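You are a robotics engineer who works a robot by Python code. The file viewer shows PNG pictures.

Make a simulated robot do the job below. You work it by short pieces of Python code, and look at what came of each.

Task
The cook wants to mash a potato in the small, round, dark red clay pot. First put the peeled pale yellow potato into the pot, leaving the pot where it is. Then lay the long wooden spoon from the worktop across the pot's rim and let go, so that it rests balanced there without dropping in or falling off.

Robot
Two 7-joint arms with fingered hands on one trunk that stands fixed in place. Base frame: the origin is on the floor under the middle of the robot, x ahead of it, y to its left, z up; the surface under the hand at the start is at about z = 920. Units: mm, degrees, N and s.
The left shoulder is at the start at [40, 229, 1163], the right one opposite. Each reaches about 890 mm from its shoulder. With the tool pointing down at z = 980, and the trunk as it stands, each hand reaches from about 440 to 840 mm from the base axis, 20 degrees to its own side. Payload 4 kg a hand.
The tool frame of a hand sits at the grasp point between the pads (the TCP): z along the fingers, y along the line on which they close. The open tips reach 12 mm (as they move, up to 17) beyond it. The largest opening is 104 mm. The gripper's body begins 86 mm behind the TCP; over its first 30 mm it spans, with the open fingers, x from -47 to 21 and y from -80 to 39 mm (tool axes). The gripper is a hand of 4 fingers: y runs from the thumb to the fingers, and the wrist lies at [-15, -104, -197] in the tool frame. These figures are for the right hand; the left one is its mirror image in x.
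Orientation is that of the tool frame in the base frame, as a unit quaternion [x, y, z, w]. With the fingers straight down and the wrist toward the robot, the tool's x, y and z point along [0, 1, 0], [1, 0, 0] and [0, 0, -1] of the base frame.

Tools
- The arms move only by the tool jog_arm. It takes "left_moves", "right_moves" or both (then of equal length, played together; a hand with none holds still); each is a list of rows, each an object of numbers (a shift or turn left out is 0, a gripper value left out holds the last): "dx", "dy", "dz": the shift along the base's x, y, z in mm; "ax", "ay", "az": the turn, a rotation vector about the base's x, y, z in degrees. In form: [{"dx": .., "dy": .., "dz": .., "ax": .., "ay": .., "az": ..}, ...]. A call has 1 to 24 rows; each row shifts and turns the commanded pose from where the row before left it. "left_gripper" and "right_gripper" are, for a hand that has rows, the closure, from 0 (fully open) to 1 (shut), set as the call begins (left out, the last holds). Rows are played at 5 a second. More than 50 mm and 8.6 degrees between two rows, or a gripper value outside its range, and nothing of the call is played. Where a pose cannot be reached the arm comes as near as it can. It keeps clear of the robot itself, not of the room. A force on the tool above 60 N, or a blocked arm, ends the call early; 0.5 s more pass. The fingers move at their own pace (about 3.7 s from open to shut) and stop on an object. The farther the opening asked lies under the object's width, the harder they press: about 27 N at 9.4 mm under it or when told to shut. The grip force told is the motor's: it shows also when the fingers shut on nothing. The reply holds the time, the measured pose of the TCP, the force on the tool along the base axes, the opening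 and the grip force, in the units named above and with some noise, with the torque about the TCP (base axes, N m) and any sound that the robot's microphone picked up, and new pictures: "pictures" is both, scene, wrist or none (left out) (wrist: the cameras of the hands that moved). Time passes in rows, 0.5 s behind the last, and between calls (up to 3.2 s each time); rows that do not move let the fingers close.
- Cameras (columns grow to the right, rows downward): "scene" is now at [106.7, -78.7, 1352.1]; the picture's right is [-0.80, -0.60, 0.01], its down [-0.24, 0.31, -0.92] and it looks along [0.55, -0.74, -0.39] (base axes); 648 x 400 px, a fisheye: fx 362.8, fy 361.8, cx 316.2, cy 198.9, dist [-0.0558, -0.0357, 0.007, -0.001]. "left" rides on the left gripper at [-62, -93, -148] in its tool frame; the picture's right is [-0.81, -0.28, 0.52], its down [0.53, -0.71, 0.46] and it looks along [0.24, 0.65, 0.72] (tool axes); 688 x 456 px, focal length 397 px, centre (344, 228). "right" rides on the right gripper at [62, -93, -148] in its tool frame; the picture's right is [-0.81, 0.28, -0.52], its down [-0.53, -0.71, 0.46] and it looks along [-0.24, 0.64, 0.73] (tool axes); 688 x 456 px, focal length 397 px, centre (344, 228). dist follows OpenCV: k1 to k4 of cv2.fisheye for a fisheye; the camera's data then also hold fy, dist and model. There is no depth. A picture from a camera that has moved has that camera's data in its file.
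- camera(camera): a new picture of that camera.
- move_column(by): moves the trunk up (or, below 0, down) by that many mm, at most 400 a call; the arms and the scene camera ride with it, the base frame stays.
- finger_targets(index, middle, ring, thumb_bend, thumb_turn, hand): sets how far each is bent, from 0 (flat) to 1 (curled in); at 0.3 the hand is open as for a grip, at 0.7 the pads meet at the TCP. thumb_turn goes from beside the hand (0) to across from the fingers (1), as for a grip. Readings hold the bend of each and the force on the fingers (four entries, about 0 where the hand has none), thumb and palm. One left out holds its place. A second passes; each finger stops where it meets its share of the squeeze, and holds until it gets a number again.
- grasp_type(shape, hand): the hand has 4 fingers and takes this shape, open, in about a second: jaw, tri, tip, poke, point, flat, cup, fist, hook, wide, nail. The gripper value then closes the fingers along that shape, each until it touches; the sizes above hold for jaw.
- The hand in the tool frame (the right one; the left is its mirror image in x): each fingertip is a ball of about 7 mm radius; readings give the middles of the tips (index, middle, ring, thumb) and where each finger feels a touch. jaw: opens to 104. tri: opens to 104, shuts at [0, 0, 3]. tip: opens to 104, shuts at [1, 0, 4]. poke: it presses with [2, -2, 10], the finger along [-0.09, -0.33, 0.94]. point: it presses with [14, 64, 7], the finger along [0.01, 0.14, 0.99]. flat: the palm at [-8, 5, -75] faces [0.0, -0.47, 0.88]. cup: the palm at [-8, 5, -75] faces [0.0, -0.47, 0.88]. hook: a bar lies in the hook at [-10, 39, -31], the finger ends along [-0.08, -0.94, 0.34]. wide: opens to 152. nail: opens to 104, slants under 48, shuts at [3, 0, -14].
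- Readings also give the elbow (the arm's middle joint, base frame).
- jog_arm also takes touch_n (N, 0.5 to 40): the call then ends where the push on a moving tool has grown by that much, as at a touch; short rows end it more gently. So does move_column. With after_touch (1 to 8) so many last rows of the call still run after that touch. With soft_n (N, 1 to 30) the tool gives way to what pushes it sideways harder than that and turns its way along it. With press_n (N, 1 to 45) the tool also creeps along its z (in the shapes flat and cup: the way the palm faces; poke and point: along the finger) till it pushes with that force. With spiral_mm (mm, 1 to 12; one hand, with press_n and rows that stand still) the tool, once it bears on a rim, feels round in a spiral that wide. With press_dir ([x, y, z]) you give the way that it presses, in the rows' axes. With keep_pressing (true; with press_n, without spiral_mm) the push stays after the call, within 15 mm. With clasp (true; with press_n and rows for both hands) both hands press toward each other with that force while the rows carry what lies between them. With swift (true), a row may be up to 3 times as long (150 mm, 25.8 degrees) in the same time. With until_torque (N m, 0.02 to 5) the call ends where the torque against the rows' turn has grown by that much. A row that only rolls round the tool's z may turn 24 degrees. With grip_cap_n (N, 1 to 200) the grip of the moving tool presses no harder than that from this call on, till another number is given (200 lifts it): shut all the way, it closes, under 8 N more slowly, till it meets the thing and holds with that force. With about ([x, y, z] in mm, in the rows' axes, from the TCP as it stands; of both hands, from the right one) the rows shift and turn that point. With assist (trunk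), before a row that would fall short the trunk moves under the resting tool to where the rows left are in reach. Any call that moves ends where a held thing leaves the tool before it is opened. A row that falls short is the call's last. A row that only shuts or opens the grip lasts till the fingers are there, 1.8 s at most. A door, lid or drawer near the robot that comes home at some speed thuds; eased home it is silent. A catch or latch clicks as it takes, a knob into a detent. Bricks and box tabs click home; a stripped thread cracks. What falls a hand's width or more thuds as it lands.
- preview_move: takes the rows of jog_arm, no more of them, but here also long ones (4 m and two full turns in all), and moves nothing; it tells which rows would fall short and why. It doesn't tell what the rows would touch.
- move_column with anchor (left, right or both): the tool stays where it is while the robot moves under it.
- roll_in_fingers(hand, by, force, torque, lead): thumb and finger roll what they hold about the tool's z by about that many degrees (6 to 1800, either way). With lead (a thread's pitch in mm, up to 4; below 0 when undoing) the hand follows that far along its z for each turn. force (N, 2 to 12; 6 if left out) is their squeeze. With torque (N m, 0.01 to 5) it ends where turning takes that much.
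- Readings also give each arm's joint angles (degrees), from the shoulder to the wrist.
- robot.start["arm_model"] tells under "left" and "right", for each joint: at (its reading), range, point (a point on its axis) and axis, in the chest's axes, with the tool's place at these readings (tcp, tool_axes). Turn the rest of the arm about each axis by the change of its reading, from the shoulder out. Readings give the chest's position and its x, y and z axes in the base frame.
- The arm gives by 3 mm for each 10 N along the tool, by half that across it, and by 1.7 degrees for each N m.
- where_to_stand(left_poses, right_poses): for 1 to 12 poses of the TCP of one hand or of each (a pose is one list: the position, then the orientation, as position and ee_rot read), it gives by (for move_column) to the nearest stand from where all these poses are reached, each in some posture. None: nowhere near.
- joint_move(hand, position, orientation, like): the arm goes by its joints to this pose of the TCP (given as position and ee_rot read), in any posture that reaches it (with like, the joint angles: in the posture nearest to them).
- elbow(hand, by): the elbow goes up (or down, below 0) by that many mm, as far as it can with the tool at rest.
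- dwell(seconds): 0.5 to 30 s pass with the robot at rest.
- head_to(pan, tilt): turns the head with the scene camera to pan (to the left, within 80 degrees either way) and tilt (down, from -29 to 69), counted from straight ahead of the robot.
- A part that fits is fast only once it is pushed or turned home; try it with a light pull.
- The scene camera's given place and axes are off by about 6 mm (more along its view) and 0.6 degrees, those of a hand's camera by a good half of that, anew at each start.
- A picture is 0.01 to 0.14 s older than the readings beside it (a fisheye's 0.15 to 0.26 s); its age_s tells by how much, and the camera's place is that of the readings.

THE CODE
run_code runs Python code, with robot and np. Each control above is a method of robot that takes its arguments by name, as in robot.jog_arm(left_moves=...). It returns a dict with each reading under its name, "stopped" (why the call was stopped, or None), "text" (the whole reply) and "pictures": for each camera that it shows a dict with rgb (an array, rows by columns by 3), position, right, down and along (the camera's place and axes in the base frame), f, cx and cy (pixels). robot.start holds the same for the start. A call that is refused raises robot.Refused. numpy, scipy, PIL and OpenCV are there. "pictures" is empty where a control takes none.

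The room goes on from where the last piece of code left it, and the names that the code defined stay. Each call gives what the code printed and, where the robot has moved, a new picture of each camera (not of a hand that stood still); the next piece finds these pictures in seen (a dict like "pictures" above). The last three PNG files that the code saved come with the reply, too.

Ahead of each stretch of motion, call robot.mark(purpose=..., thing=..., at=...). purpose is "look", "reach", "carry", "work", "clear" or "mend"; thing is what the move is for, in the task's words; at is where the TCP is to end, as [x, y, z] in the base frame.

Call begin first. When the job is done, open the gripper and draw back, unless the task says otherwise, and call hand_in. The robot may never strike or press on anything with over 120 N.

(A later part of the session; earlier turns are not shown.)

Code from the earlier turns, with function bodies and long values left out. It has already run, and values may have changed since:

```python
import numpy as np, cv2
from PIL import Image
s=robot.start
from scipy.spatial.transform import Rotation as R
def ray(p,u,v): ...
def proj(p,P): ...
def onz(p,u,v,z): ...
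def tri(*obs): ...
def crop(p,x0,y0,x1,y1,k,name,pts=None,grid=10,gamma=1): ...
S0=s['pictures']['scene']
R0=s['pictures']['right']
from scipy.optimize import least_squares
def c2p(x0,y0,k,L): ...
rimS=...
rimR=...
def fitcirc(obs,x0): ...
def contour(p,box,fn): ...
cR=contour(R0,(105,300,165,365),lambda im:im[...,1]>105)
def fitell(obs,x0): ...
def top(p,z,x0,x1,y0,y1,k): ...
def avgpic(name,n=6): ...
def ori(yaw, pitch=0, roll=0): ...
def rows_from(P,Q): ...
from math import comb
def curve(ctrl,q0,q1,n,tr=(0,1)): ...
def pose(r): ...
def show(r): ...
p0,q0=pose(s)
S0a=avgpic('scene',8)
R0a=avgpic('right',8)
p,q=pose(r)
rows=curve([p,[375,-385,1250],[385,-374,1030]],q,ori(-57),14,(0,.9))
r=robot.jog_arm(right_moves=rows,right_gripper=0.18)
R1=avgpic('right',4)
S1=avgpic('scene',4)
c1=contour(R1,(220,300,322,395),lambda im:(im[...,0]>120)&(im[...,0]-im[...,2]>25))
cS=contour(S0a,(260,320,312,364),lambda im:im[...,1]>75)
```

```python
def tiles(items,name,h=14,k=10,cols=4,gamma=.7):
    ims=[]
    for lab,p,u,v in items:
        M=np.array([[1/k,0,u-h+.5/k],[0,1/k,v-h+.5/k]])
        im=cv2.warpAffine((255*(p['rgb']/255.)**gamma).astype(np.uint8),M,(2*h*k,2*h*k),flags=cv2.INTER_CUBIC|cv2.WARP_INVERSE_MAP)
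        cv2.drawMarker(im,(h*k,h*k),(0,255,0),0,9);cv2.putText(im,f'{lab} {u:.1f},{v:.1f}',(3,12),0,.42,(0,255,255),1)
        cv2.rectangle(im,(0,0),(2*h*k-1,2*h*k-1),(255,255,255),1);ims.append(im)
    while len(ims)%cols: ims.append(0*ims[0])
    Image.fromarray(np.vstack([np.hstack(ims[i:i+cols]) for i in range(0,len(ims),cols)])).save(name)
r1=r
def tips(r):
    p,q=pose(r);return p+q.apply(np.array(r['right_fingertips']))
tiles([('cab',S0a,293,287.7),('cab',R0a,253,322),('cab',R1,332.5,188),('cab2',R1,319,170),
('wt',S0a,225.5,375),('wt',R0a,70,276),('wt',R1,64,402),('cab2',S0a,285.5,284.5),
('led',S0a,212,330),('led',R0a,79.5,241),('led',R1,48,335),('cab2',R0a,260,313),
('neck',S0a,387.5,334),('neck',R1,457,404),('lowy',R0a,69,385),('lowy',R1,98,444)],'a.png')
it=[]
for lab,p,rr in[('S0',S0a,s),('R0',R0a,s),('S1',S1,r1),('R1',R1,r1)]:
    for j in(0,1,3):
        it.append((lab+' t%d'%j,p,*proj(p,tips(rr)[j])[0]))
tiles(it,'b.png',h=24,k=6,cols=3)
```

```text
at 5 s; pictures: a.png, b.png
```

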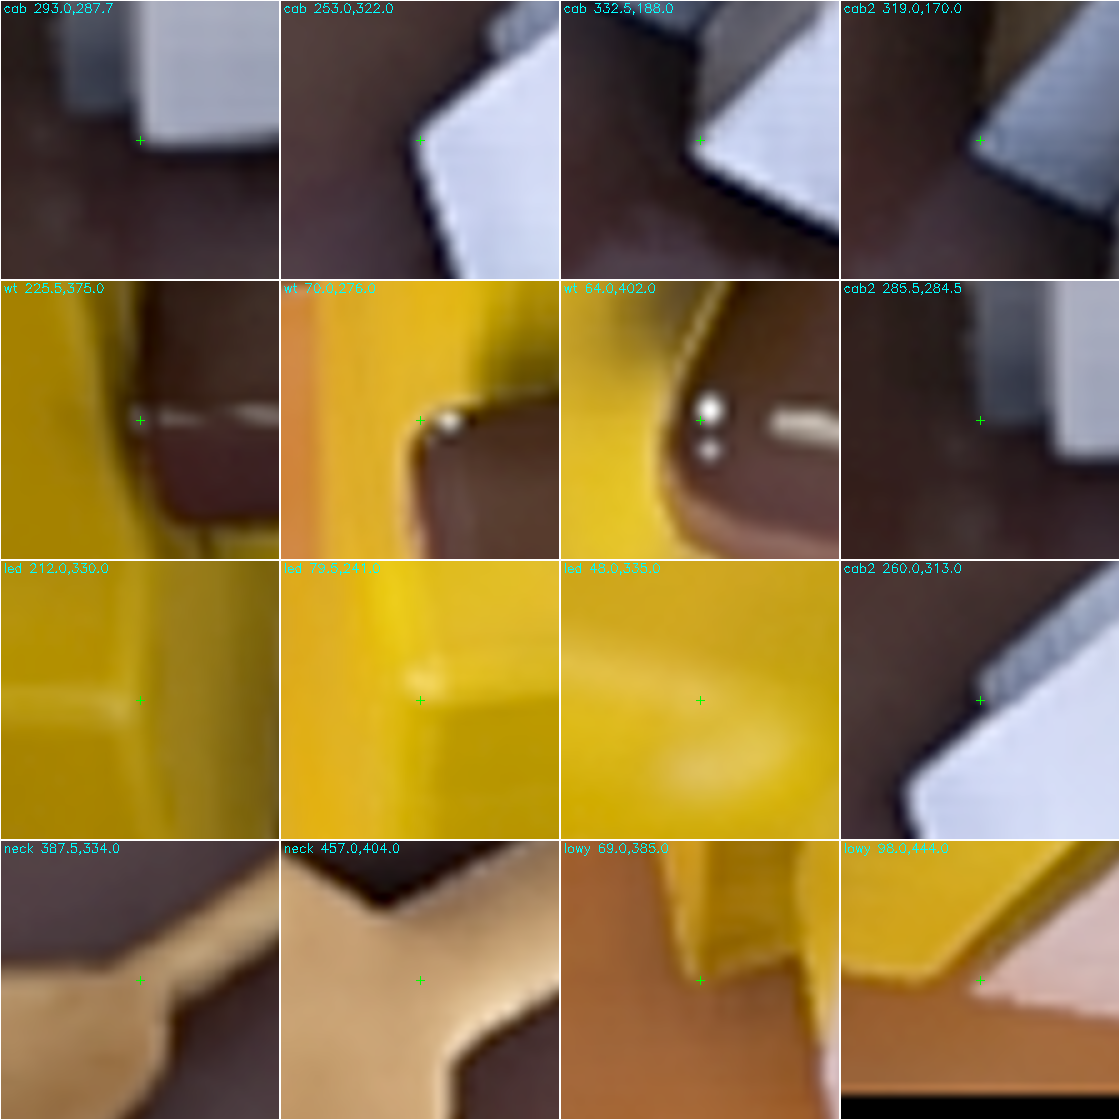

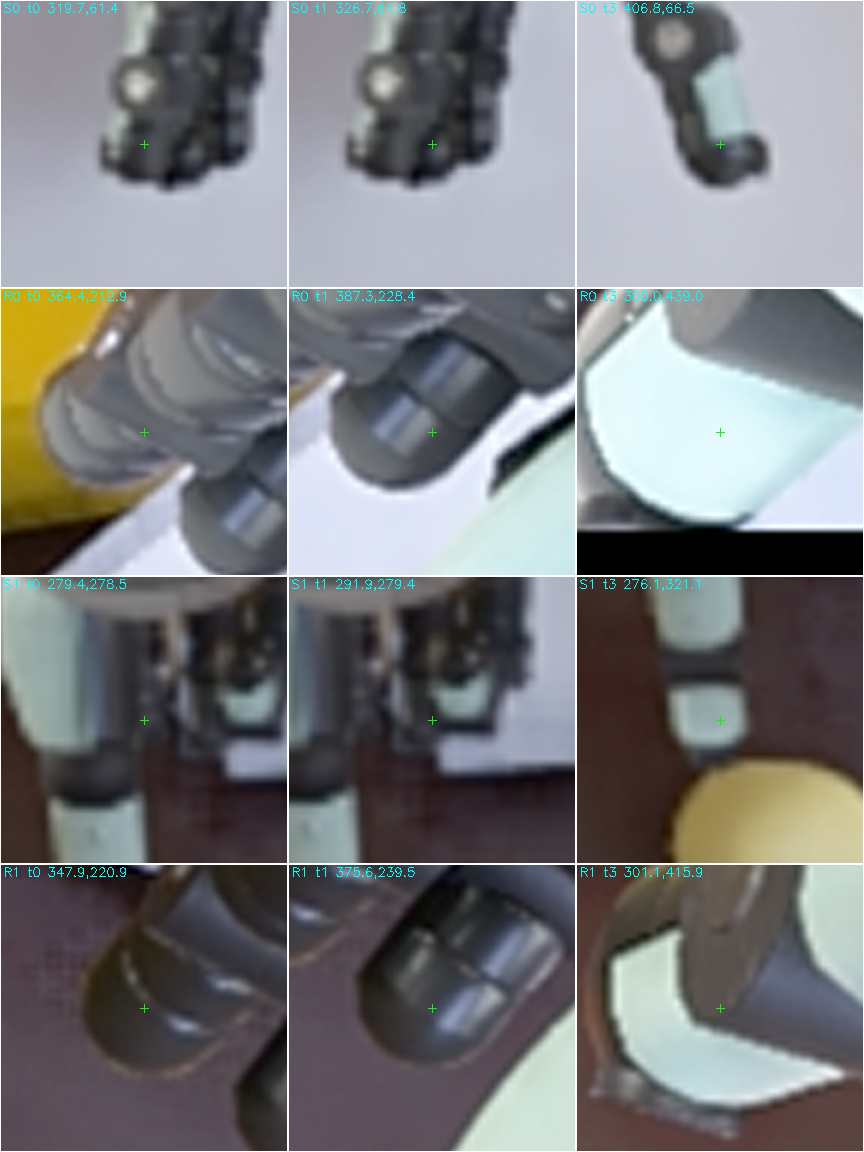

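```python
def corr(p,x):
    e=x[:6] if p.get('model')=='fisheye' else x[6:12]
    M=np.stack([p['right'],p['down'],p['along']],1)
    q=dict(p);q['position']=p['position']+M@e[:3]
    M2=M@R.from_rotvec(e[3:],degrees=True).as_matrix()
    q['right'],q['down'],q['along']=M2.T
    return q
c1=contour(R1,(220,300,322,395),lambda im:(im[...,1]>62)&(im[...,1]-im[...,2]>28))
PTS={'cab':([(S0a,292.8,288.3),(R0a,252.4,322),(R1,331.7,189.3)],.6),
'cab2':([(S0a,285.7,285.1),(R0a,259.5,312),(R1,318,170.8)],.7),
'wt':([(S0a,225.3,374.8),(R0a,71.8,276.5),(R1,65,403)],1.5),
'led':([(S0a,210.8,330.8),(R0a,80,240),(R1,51.5,341.5)],1.5)}
FIX=[(S0a,tips(s)[3],407.3,67,1.5),(S0a,tips(s)[0],318.5,61.5,1.5),(S1,tips(r1)[3],274.3,321,1.5),
(R0a,tips(s)[0],358,210.5,3),(R0a,tips(s)[1],381.5,227,3),(R1,tips(r1)[0],348.8,221,3),(R1,tips(r1)[1],374.3,238,3)]
CIRC=[(S0a,rimS),(R0a,rimR)]
POT=[(S0a,cS),(R0a,cR),(R1,c1)]
def ba():
    names=list(PTS)
    x0=np.r_[np.zeros(12),[552,-313,1105,45],[383,-375,940,27,22,22,.6],np.concatenate([tri(*PTS[n][0])[0] for n in names])]
    def f(x):
        out=list(x[:12]/np.array([3.5,3.5,6,.35,.35,.35,2,2,3.5,.2,.2,.2]));C={}
        def c(p):
            if id(p) not in C: C[id(p)]=corr(p,x)
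            return C[id(p)]
        for i,n in enumerate(names):
            for p,u,v in PTS[n][0]: out+=list((proj(c(p),x[23+3*i:26+3*i])[0]-[u,v])/PTS[n][1])
        for p,X,u,v,sg in FIX: out+=list((proj(c(p),X)[0]-[u,v])/sg)
        for p,L in CIRC:
            for u,v in L: out.append((np.linalg.norm(onz(c(p),u,v,x[14])[:2]-x[12:14])-x[15])/1.5)
        e=x[16:23];M=np.diag(1/e[3:6])@R.from_euler('z',e[6]).as_matrix().T
        for p,L in POT:
            for u,v in L[::len(L)//16]:
                o,d=ray(c(p),u,v);d2=M@d;d2/=np.linalg.norm(d2)
                out.append((np.linalg.norm(np.cross(M@(o-e[:3]),d2))-1)*22/1.5)
        return np.array(out)
    r=least_squares(f,x0);x=r.x;sd=np.sqrt(np.diag(np.linalg.inv(r.jac.T@r.jac)))
    np.set_printoptions(suppress=True,precision=2)
    print('cost',r.cost,len(r.fun));print('cams',x[:12]);print('rim',x[12:16],sd[12:16]);print('potato',x[16:23],sd[16:23])
    for i,n in enumerate(names): print(n,x[23+3*i:26+3*i],sd[23+3*i:26+3*i])
    return x
X=ba()
```

```text
cost 12.567999880893693 125
cams [-0.44  0.08  1.79  0.23  0.23  0.01  1.13  0.38 -1.84 -0.16 -0.13 -0.14]
rim [ 546.4  -314.21 1108.69   44.57] [1.45 1.03 1.77 0.38]
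potato [ 379.75 -375.46  940.96   27.13   22.62   23.44    0.62] [0.78 1.08 1.89 0.5  0.53 1.36 0.09]
cab [ 471.31 -505.85  929.61] [0.92 1.62 2.03]
cab2 [ 494.92 -510.54  922.61] [1.13 1.82 2.32]
wt [ 412.43 -273.48  921.75] [1.15 1.12 4.25]
led [ 423.59 -272.8  1010.59] [1.21 1.13 3.51]
at 5 s; pictures: none, as the robot has not moved
```

```python
robot.mark(purpose='reach',thing='peeled pale yellow potato',at=[380,-375.5,947])
cmd=np.array([385,-374,1030.]);cq=ori(-57)
rows=curve([cmd,[380,-375.5,990],[380,-375.5,947]],cq,ori(-55),6)
r=robot.jog_arm(right_moves=rows,right_gripper=0.33)
show(r)
R2=avgpic('right',3)
print(proj(corr(R2,X),X[16:19]))
```

```text
stopped None
clock: 6.4
right_position: [376.5, -374.4, 947.7]
right_ee_rot: [0.954, 0.3, -0.002, 0.001]
right_force: [0.1, 0.1, -0.4]
right_ft_torque: [-0.02, 0.0, 0.0]
right_width: 69.2
right_gripper_force: 0.0
right_shape: tri
right_bend: [0.43, 0.44, 0.95, 0.43, 0.99]
right_finger forces: [0.1, 0.1, 0.0, 0.0, 0.0, 0.1]
right_fingertips: [[8.8, 42.2, 5.2], [-8.9, 41.3, 3.5], [-24.9, -6.5, -55.1], [0.7, -42.2, 2.6]]
right_joint angles: [-22.0, 128.1, 5.1, 144.7, 61.1, -72.1, 134.7]
right_elbow: [145.1, -501.9, 1350.4]
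right joints allow a turn about the tool's z of: [70.0, -10.0]
trunk travel left (down, up): [-369.0, 138.0]
chest position: [16.0, 0.1, 1162.5]
chest axes: [[0.9999, 0.0, -0.0138], [0.0, 1.0, 0.0], [0.0138, 0.0, 0.9999]]
head pan, tilt: [-53.3, 22.6]
[[329.87 296.98]]
at 6 s; pictures: scene, right
```

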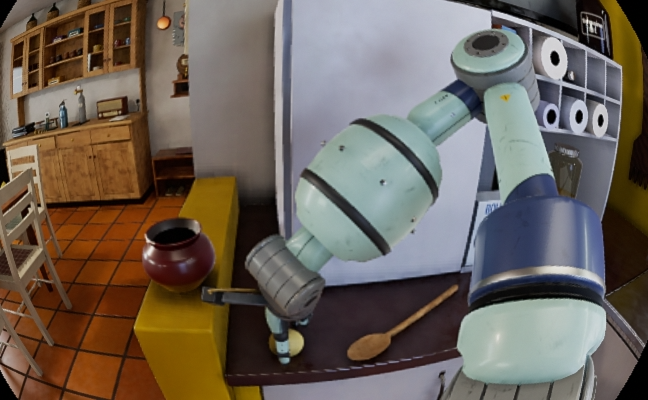

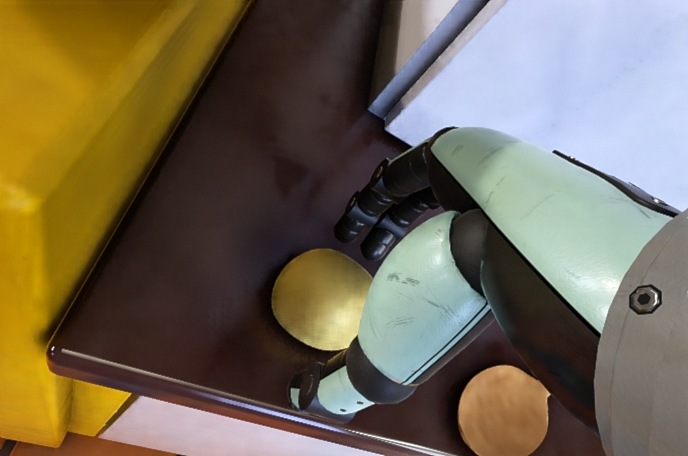

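```python
r2=r
c2=contour(R2,(262,240,380,358),lambda im:(im[...,1]>45)&(im[...,0]-im[...,2]>25)&(im[...,1]-im[...,2]>22))
c2=np.array([c for c in c2 if not(c[0]>345 and c[1]>272)])
crop(R2,250,200,420,430,4,'a.png',c2[::10])
POT.append((R2,c2))
tiles([(n,R2,*proj(corr(R2,X),X[23+3*i:26+3*i])[0]) for i,n in enumerate(PTS)],'b.png')
X=ba()
p,q=pose(r);print(q.inv().apply(X[16:19]-p))
```

```text
cost 17.74125049856558 142
cams [-0.54  0.63  0.58  0.21  0.28 -0.07  1.41 -0.16 -1.8  -0.29 -0.15 -0.2 ]
rim [ 546.93 -314.37 1107.22   44.67] [1.43 1.03 1.67 0.38]
potato [ 379.36 -375.9   938.85   27.34   22.98   23.41    0.62] [0.73 1.05 1.68 0.46 0.5  1.33 0.08]
cab [ 471.24 -506.76  928.38] [0.92 1.56 1.97]
cab2 [ 494.9  -511.46  921.32] [1.12 1.77 2.25]
wt [ 412.48 -273.64  919.39] [1.15 1.12 4.15]
led [ 424.02 -273.09 1008.65] [1.2  1.12 3.42]
[1.53 2.87 8.84]
at 6 s; pictures: a.png, b.png
```

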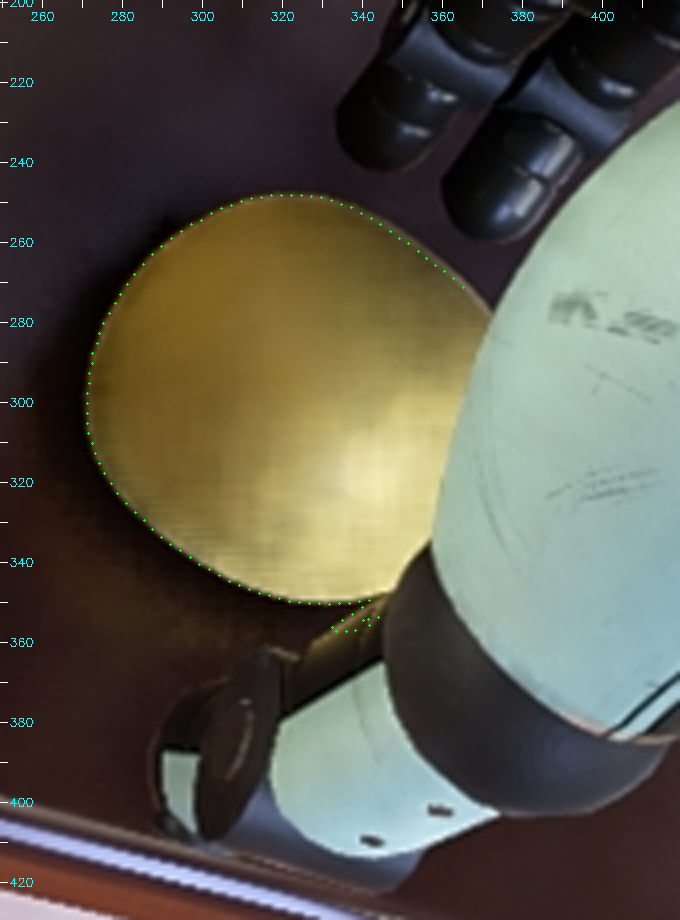

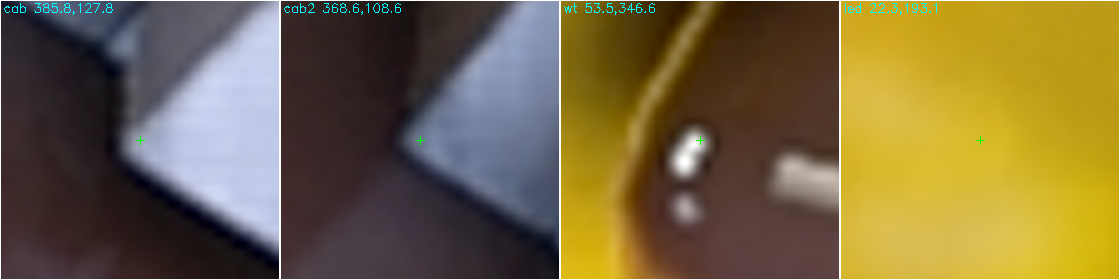

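```python
PTS['cab'][0].append((R2,383.8,129.3));PTS['cab2'][0].append((R2,366.6,109.2))
robot.mark(purpose='reach',thing='peeled pale yellow potato',at=[379.5,-376,943])
r=robot.jog_arm(right_moves=[dict(dx=3,dy=-1.3,dz=-4.5),{},{},{},{}],right_gripper=1.0,grip_cap_n=8)
show(r)
```

```text
stopped None
clock: 7.9
right_position: [381.2, -376.6, 944.0]
right_ee_rot: [0.954, 0.3, -0.001, -0.001]
right_force: [0.1, 0.2, 1.1]
right_mean force: [0.11, -0.02, 0.0]
right_ft_torque: [0.01, 0.04, -0.01]
right_width: 39.8
right_gripper_force: 1.5
right_shape: tri
right_bend: [0.53, 0.57, 0.95, 0.54, 1.0]
right_finger forces: [0.0, 1.0, 0.0, 0.0, 1.2, 0.1]
right_fingertips: [[8.6, 27.9, 3.9], [-9.5, 24.4, 4.0], [-24.9, -6.5, -55.1], [1.4, -28.7, 2.5]]
right_touch: [-, [-6.4, 18.7, 3.9], -, [-0.3, -22.8, 3.5]]
right_joint angles: [-23.4, 128.2, 5.6, 143.9, 60.6, -71.8, 135.0]
right_elbow: [153.7, -496.3, 1347.4]
right joints allow a turn about the tool's z of: [70.0, -360.0]
trunk travel left (down, up): [-369.0, 138.0]
chest position: [15.5, 0.1, 1162.5]
chest axes: [[0.9999, 0.0, -0.0133], [0.0, 1.0, 0.0], [0.0133, 0.0, 0.9999]]
head pan, tilt: [-53.3, 22.6]
at 8 s; pictures: scene, right
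```

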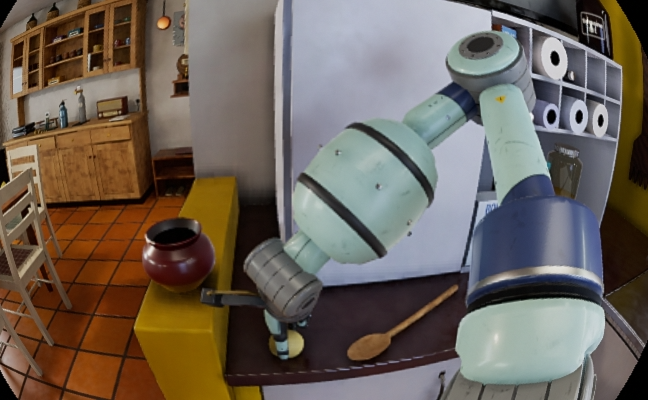

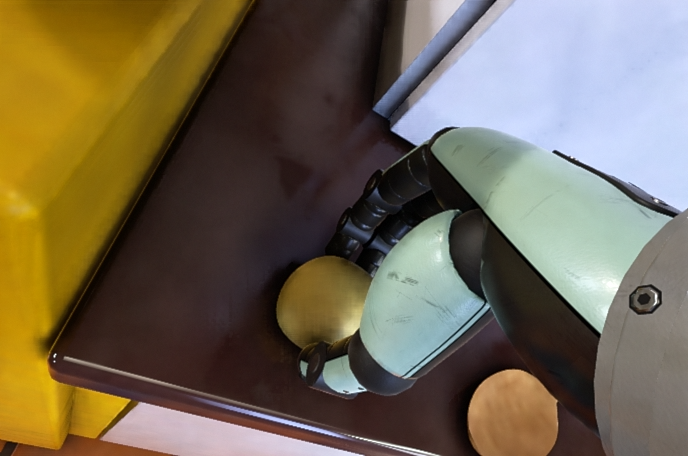

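```python
rr=robot.camera(camera='right');print(rr['text'][:1500]);print(rr.keys())
p,q=pose(r)
rows=curve([p,[381,-376,1130],[400,-365,1230],[520,-322,1200],[547,-314,1165]],q,ori(-35),16,(.25,1))
print(robot.preview_move(right_moves=rows)['text'])
print((p+np.cumsum([[w['dx'],w['dy'],w['dz']] for w in rows],0)).round())
```

```text
taken
dict_keys(['stopped', 'text', 'taken', 'pictures'])
every row is in reach
right fingertips at the last pose, as now bent (base frame): [[575.0, -322.0, 1160.0], [562.0, -335.0, 1160.0], [527.0, -330.0, 1219.0], [524.0, -296.0, 1160.0]]
[[ 381. -377.  954.]
 [ 381. -376.  969.]
 [ 382. -376.  990.]
 [ 383. -376. 1014.]
 [ 384. -375. 1040.]
 [ 388. -373. 1070.]
 [ 393. -371. 1100.]
 [ 402. -367. 1130.]
 [ 417. -361. 1158.]
 [ 438. -353. 1179.]
 [ 463. -343. 1190.]
 [ 488. -334. 1192.]
 [ 510. -326. 1188.]
 [ 528. -320. 1180.]
 [ 540. -316. 1172.]
 [ 547. -314. 1165.]]
at 8 s; pictures: scene
```

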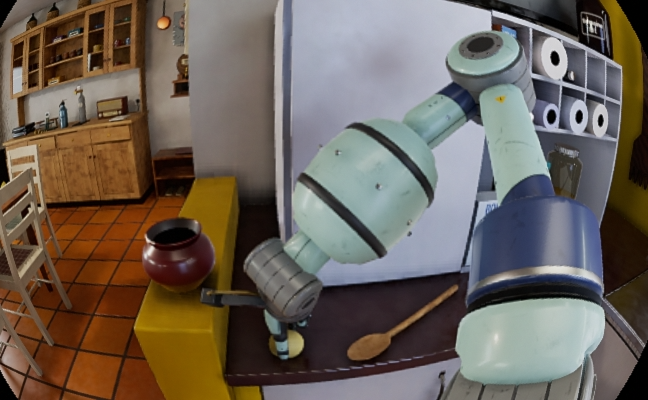

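```python
r=robot.jog_arm(right_moves=[{}]);show(r)
if r['right_gripper_force']>4 and r['right_width']>30:
    robot.mark(purpose='carry',thing='peeled pale yellow potato',at=[547,-314,1160])
    p,q=pose(r)
    rows=curve([p,[381,-376,1130],[400,-365,1220],[520,-322,1195],[547,-314,1160]],q,ori(-35),17,(.25,1))
    r=robot.jog_arm(right_moves=rows);show(r);r3=r
    R3=avgpic('right',4);S3=avgpic('scene',4)
```

```text
stopped None
clock: 8.6
right_position: [381.4, -376.7, 943.8]
right_ee_rot: [0.954, 0.3, -0.001, -0.001]
right_force: [0.1, 0.0, -0.5]
right_mean force: [-0.06, 0.43, -0.12]
right_ft_torque: [-0.03, -0.03, -0.02]
right_width: 37.7
right_gripper_force: 8.1
right_shape: tri
right_bend: [0.56, 0.58, 0.98, 0.55, 1.0]
right_finger forces: [2.9, 4.4, 0.1, 0.1, 6.7, 0.0]
right_fingertips: [[8.3, 26.3, 3.8], [-8.9, 24.2, 4.5], [-24.9, -7.1, -59.7], [-0.5, -27.7, 2.0]]
right_touch: [[7.0, 20.5, 5.4], [-6.9, 18.1, 4.0], -, [-1.3, -21.7, 2.5]]
right_joint angles: [-23.5, 128.2, 5.6, 143.9, 60.5, -71.8, 135.0]
right_elbow: [153.7, -496.3, 1347.4]
right joints allow a turn about the tool's z of: [70.0, -360.0]
trunk travel left (down, up): [-369.0, 138.0]
chest position: [15.7, 0.1, 1162.5]
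chest axes: [[0.9999, 0.0, -0.0135], [0.0, 1.0, 0.0], [0.0135, 0.0, 0.9999]]
head pan, tilt: [-53.3, 22.6]
stopped None
clock: 12.5
right_position: [548.2, -311.6, 1160.1]
right_ee_rot: [0.887, 0.462, 0.003, -0.001]
right_force: [-0.2, -0.2, -1.6]
right_ft_torque: [-0.02, 0.01, 0.01]
right_width: 37.6
right_gripper_force: 8.4
right_shape: tri
right_bend: [0.56, 0.58, 1.0, 0.55, 1.0]
right_finger forces: [2.7, 4.5, 0.1, 0.0, 6.9, 0.0]
right_fingertips: [[8.3, 26.3, 3.8], [-8.9, 24.2, 4.5], [-24.9, -4.3, -64.8], [-0.5, -27.7, 2.0]]
right_touch: [[7.6, 21.3, 4.3], [-7.5, 18.2, 2.9], -, [-1.0, -22.2, 2.8]]
right_joint angles: [-28.8, 134.9, 43.2, 106.5, 90.5, -76.7, 83.6]
right_elbow: [182.2, -458.2, 1380.7]
right joints allow a turn about the tool's z of: [60.0, -160.0]
trunk travel left (down, up): [-369.0, 138.0]
chest position: [15.9, 0.2, 1162.3]
chest axes: [[0.9999, 0.0, -0.0137], [0.0, 1.0, -0.0001], [0.0137, 0.0001, 0.9999]]
head pan, tilt: [-53.3, 22.6]
at 12 s; pictures: scene, right
```

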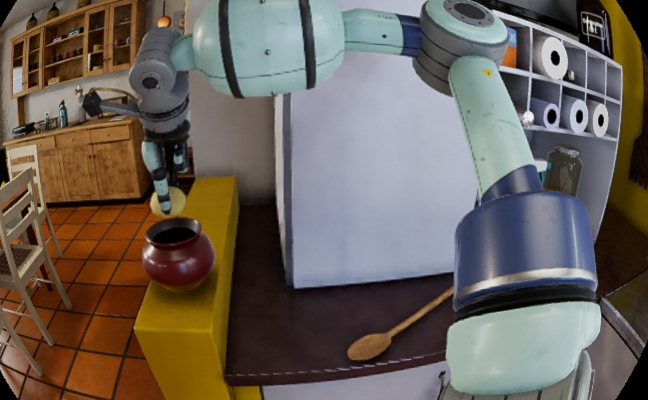

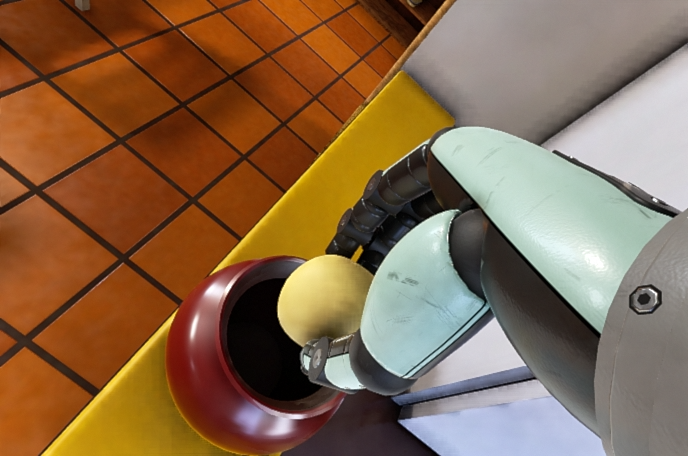

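```python
def circ(c,z,rad,n=60):
    t=np.linspace(0,2*np.pi,n,endpoint=False);return np.stack([c[0]+rad*np.cos(t),c[1]+rad*np.sin(t),0*t+z],1)
X=ba()
crop(R3,200,240,370,440,6,'a.png',np.r_[proj(corr(R3,X),circ(X[12:14],X[14],X[15])),proj(corr(R3,X),circ(X[12:14],X[14]-14,36))],gamma=.7)
crop(S3,125,150,225,260,9,'b.png',np.r_[proj(corr(S3,X),circ(X[12:14],X[14],X[15])),proj(corr(S3,X),tips(r3))],gamma=.7)
```

```text
cost 20.238208109230595 146
cams [-0.47  0.48  0.09  0.18  0.28 -0.08  1.48  0.08 -2.58 -0.29 -0.14 -0.15]
rim [ 547.21 -314.22 1106.92   44.75] [1.43 1.03 1.64 0.38]
potato [ 379.1  -375.7   938.68   27.37   23.04   23.42    0.61] [0.71 1.02 1.58 0.46 0.5  1.33 0.08]
cab [ 471.63 -507.4   926.92] [0.85 1.36 1.55]
cab2 [ 495.57 -511.87  920.25] [1.   1.54 1.72]
wt [ 412.36 -273.19  919.02] [1.16 1.09 4.07]
led [ 423.95 -272.65 1008.34] [1.19 1.09 3.34]
at 12 s; pictures: a.png, b.png
```

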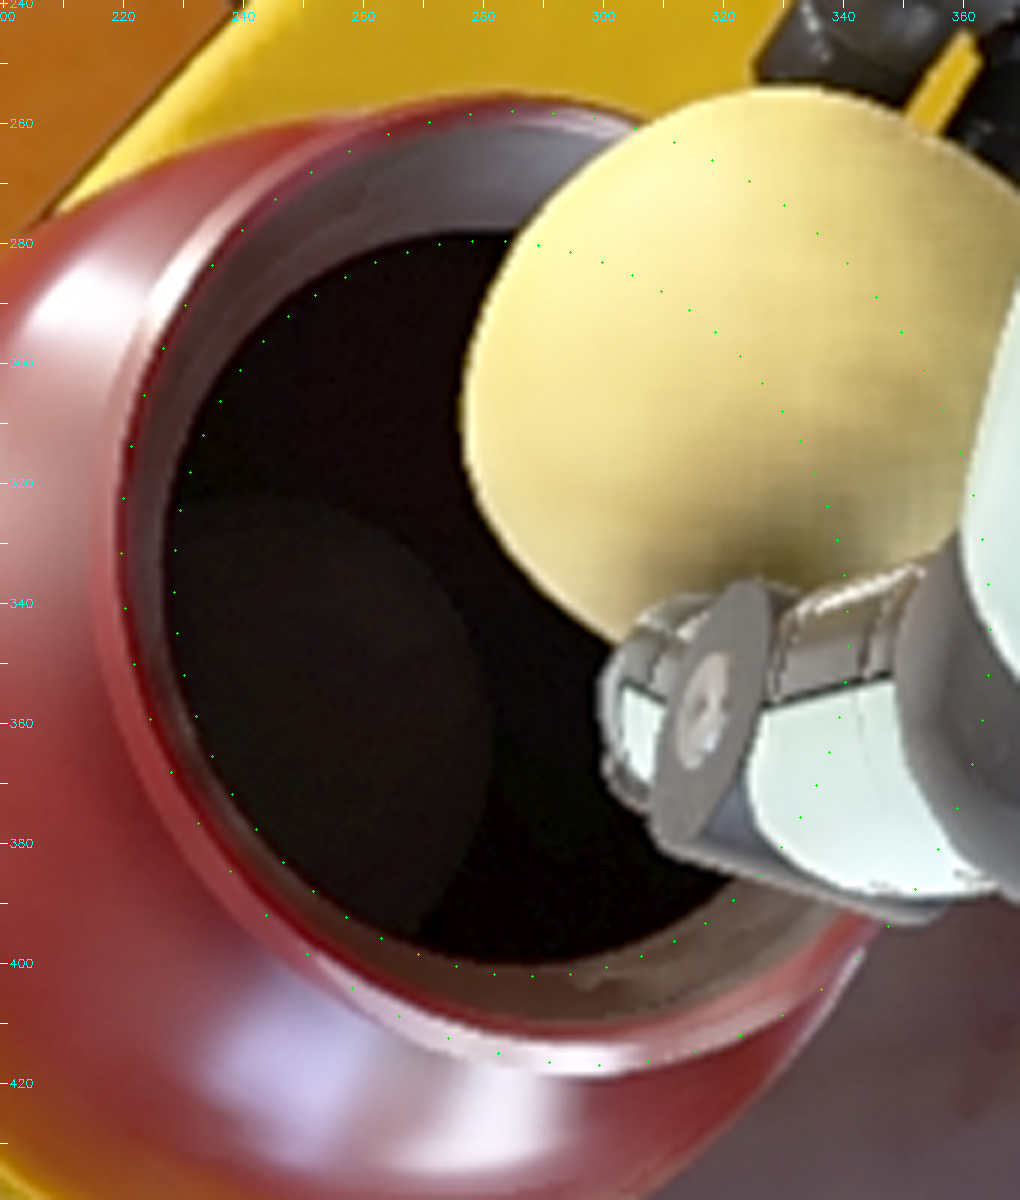

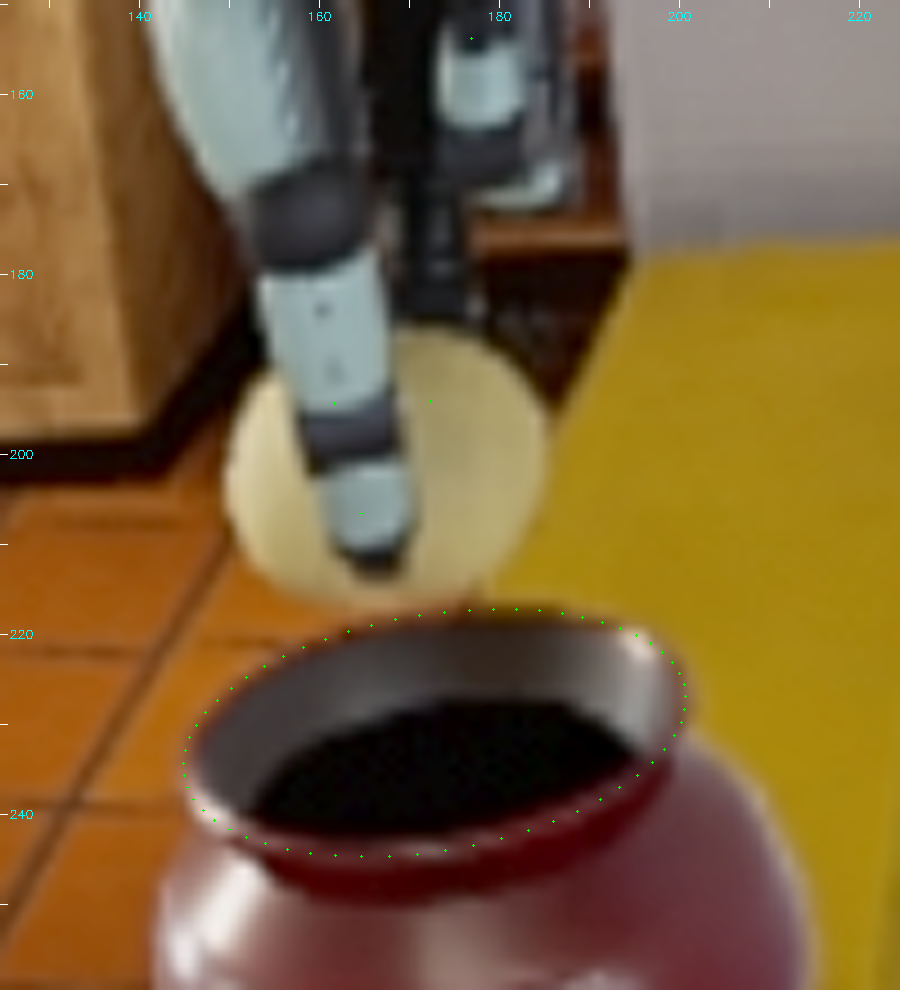

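```python
rim3=c2p(200,240,6,[(620,112),(510,98),(400,113),(290,170),(205,255),(140,375),(108,540),(130,700),(195,835),(300,958),(440,1045),(590,1070),(730,1042),(840,970)])
CIRC.append((R3,rim3));X=ba()
robot.mark(purpose='carry',thing='peeled pale yellow potato',at=[548.5,-314,1107])
p,q=pose(r)
tgt=np.array([X[12]+.5,X[13]-.3,1107])
rows=curve([p,[tgt[0],tgt[1],1140],tgt],q,ori(-35),8)
r=robot.jog_arm(right_moves=rows,touch_n=2.5);show(r)
```

```text
cost 21.51596111774397 160
cams [-0.22  1.16 -0.49  0.25  0.23 -0.13  1.58  0.3  -2.76 -0.25 -0.16 -0.15]
rim [ 547.69 -313.85 1106.57   45.09] [0.82 0.94 1.31 0.28]
potato [ 379.04 -375.59  938.68   27.37   23.04   23.44    0.61] [0.69 1.   1.57 0.46 0.5  1.33 0.08]
cab [ 471.61 -507.19  927.14] [0.82 1.35 1.53]
cab2 [ 495.54 -511.64  920.49] [0.98 1.53 1.7 ]
wt [ 412.28 -273.08  918.91] [1.13 1.06 4.03]
led [ 423.85 -272.53 1008.18] [1.18 1.06 3.29]
stopped stopped in row 8 (right hand): the force on the tool changed by as much as was asked; the commanded pose now lies on the row's line, as far along as the tool got
clock: 15.6
right_position: [548.7, -315.1, 1108.1]
right_ee_rot: [0.886, 0.463, -0.002, 0.003]
right_force: [-0.6, 0.9, -0.3]
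right_ft_torque: [-0.05, 0.01, -0.01]
right_width: 37.6
right_gripper_force: 7.9
right_shape: tri
right_bend: [0.56, 0.58, 1.0, 0.55, 1.0]
right_finger forces: [2.5, 6.4, 0.0, 0.0, 7.2, 0.0]
right_fingertips: [[8.3, 26.3, 3.8], [-8.9, 24.2, 4.5], [-24.9, -4.3, -64.8], [-0.5, -27.7, 2.0]]
right_touch: [[7.4, 21.1, 5.2], [-7.3, 18.0, 4.1], -, [-1.0, -22.1, 3.0]]
right_joint angles: [-32.0, 133.9, 40.0, 110.8, 85.0, -72.7, 89.0]
right_elbow: [193.7, -461.7, 1365.8]
right joints allow a turn about the tool's z of: [70.0, -170.0]
trunk travel left (down, up): [-368.0, 139.0]
chest position: [15.7, 0.2, 1162.3]
chest axes: [[0.9999, 0.0, -0.0135], [0.0, 1.0, -0.0001], [0.0135, 0.0001, 0.9999]]
head pan, tilt: [-53.3, 22.6]
stopped in row 8 (right hand): the force on the tool changed by as much as was asked; the commanded pose now lies on the row's line, as far along as the tool got
at 16 s; pictures: scene, right
```

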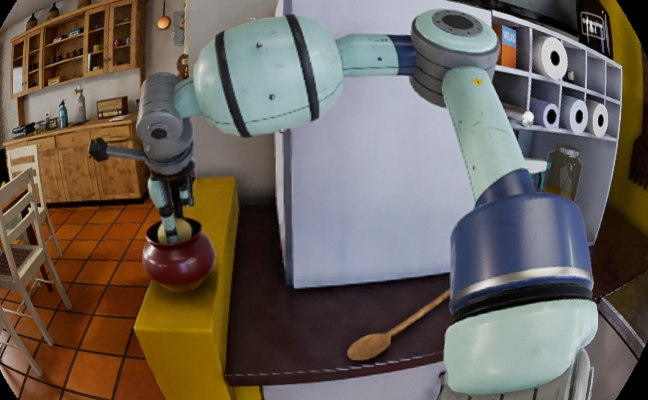

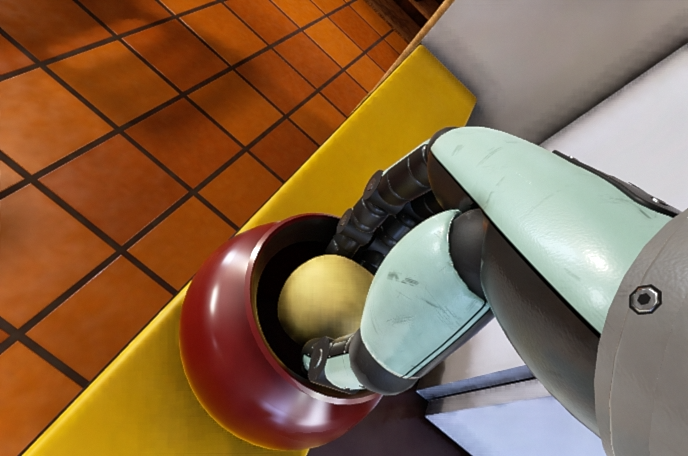

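```python
robot.mark(purpose='clear',thing='peeled pale yellow potato',at=[548,-313.5,1112])
r=robot.jog_arm(right_moves=[dict(dx=-1,dy=1.5,dz=3),dict(dz=1),{}],right_gripper=0.565);show(r)
```

```text
stopped None
clock: 17.4
right_position: [546.3, -313.4, 1111.7]
right_ee_rot: [0.886, 0.463, -0.002, 0.002]
right_force: [1.4, 0.2, 0.5]
right_ft_torque: [0.02, 0.02, -0.01]
right_width: 45.6
right_gripper_force: 0.0
right_shape: tri
right_bend: [0.53, 0.53, 0.98, 0.52, 1.0]
right_finger forces: [0.1, 0.0, 0.0, 0.0, 1.6, 0.0]
right_fingertips: [[7.9, 29.0, 4.0], [-8.0, 29.9, 3.5], [-24.2, -5.7, -61.1], [-0.1, -30.2, 2.4]]
right_touch: [-, -, -, [-0.1, -37.7, 5.4]]
right_joint angles: [-31.5, 134.0, 40.2, 111.1, 85.6, -73.1, 89.0]
right_elbow: [190.8, -463.6, 1366.7]
right joints allow a turn about the tool's z of: [60.0, -170.0]
trunk travel left (down, up): [-368.0, 139.0]
chest position: [15.9, -0.0, 1162.3]
chest axes: [[0.9999, 0.0, -0.0137], [0.0, 1.0, 0.0001], [0.0137, -0.0001, 0.9999]]
head pan, tilt: [-53.3, 22.6]
at 18 s; pictures: scene, right
```

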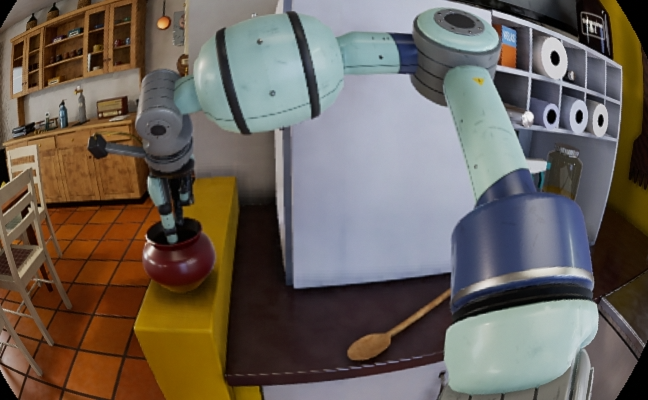

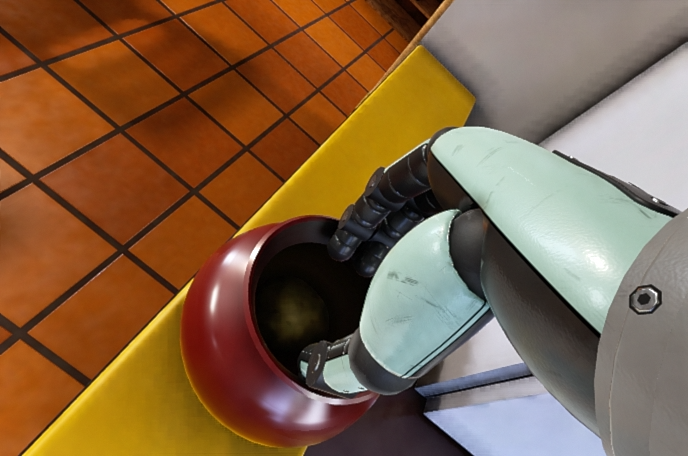

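```python
ims=[top(corr(p,X),927,180,320,-730,-390,3.5) for p in(S0a,R1,R2)]
Image.fromarray(np.vstack(ims)).save('a.png')
sp=lambda im:(im[...,0]>85)&(im[...,0]-im[...,2]>28)
spS=contour(S0a,(340,278,465,366),sp)
crop(S0a,335,275,470,370,9,'b.png',spS[::8],gamma=.8)
crop(R1,370,345,545,456,7,'c.png')
```

```text
at 18 s; pictures: a.png, b.png, c.png
```

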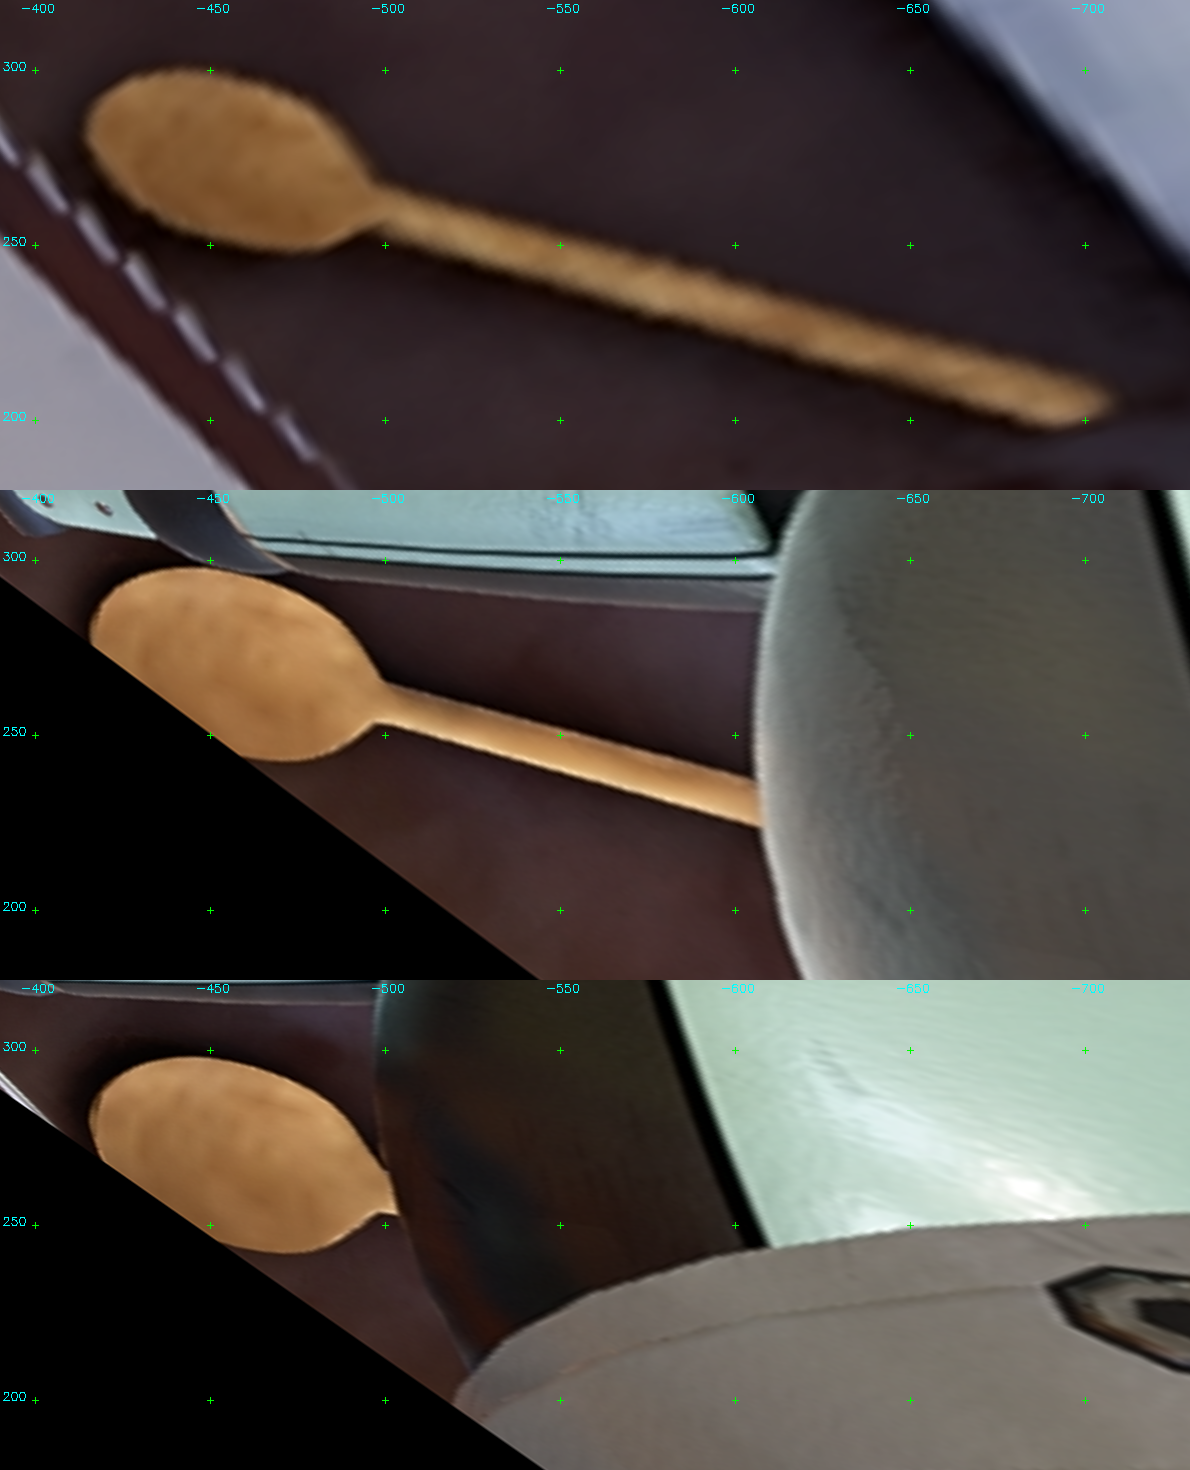

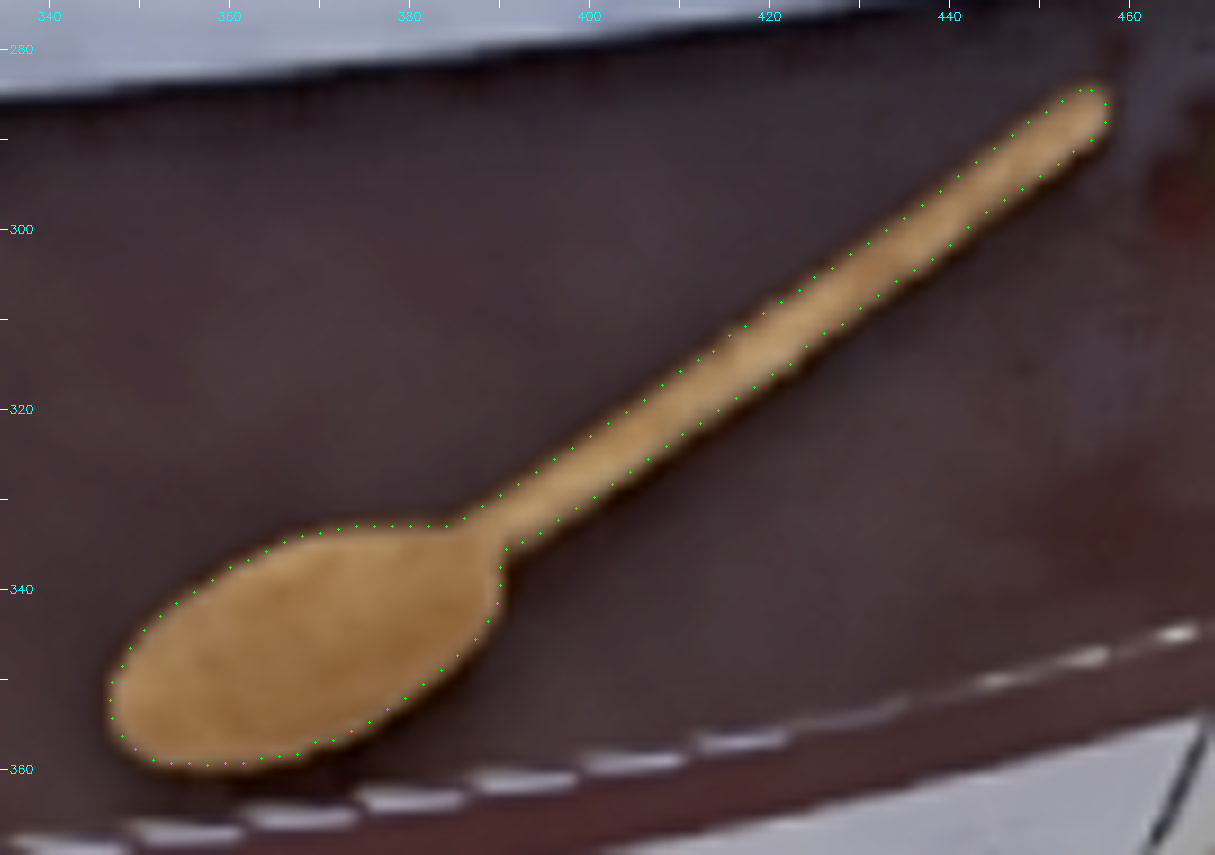

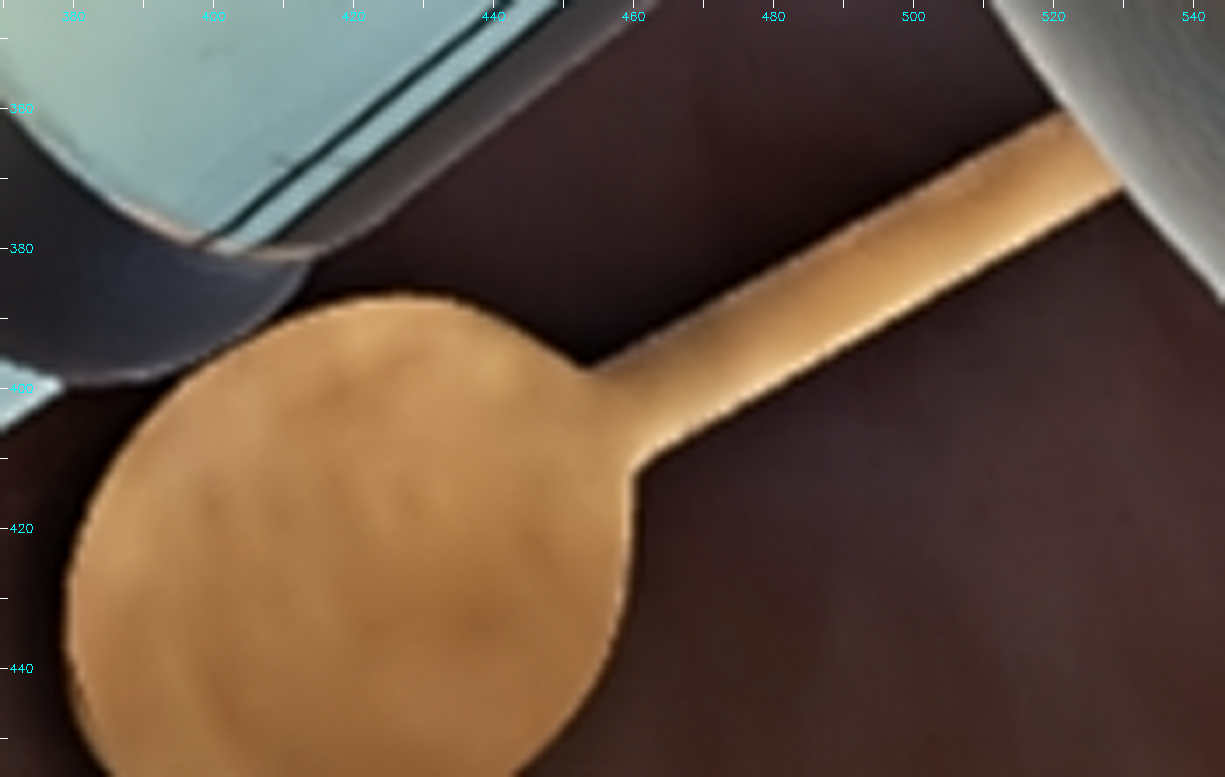

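```python
p,q=pose(r)
rows=curve([p,[549,-314,1230],[470,-330,1220],[250,-520,1130],[246,-546,985]],q,ori(-15.4),19,(.2,.95))
print((p+np.cumsum([[w['dx'],w['dy'],w['dz']] for w in rows],0)).round())
pv=robot.preview_move(right_moves=rows)['text'];print(pv)
if pv.startswith('every row'):
    robot.mark(purpose='reach',thing='long wooden spoon',at=[246,-546,932])
    r=robot.jog_arm(right_moves=rows);show(r);r4=r
    R4=avgpic('right',5);S4=avgpic('scene',5)
```

```text
[[ 546. -314. 1123.]
 [ 545. -314. 1139.]
 [ 539. -316. 1160.]
 [ 525. -323. 1179.]
 [ 502. -336. 1190.]
 [ 475. -352. 1190.]
 [ 447. -371. 1185.]
 [ 419. -391. 1176.]
 [ 391. -411. 1164.]
 [ 365. -432. 1149.]
 [ 340. -453. 1132.]
 [ 317. -472. 1113.]
 [ 296. -490. 1093.]
 [ 279. -507. 1073.]
 [ 265. -521. 1051.]
 [ 255. -532. 1030.]
 [ 249. -539. 1011.]
 [ 247. -544.  996.]
 [ 246. -546.  985.]]
every row is in reach
right fingertips at the last pose, as now bent (base frame): [[276.0, -547.0, 980.0], [272.0, -563.0, 980.0], [233.0, -569.0, 1044.0], [217.0, -539.0, 982.0]]
stopped None
clock: 23.0
right_position: [244.4, -547.9, 984.3]
right_ee_rot: [0.797, 0.604, -0.001, 0.001]
right_force: [0.2, 0.4, 0.6]
right_ft_torque: [0.0, 0.01, 0.02]
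right_width: 45.5
right_gripper_force: 0.1
right_shape: tri
right_bend: [0.53, 0.53, 0.95, 0.53, 1.0]
right_finger forces: [0.0, 0.1, 0.1, 0.0, 0.0, 0.0]
right_fingertips: [[7.9, 29.0, 4.0], [-9.1, 30.0, 4.3], [-25.4, -7.4, -55.9], [0.3, -31.0, 2.6]]
right_joint angles: [-39.0, 41.4, 79.4, 133.7, 72.1, -95.7, 7.0]
right_elbow: [-106.8, -478.8, 972.9]
right joints allow a turn about the tool's z of: [70.0, -120.0]
trunk travel left (down, up): [-368.0, 139.0]
chest position: [16.1, -0.6, 1162.1]
chest axes: [[0.9999, 0.0, -0.0133], [0.0, 1.0, 0.0001], [0.0133, -0.0001, 0.9999]]
head pan, tilt: [-53.3, 22.6]
at 23 s; pictures: scene, right
```

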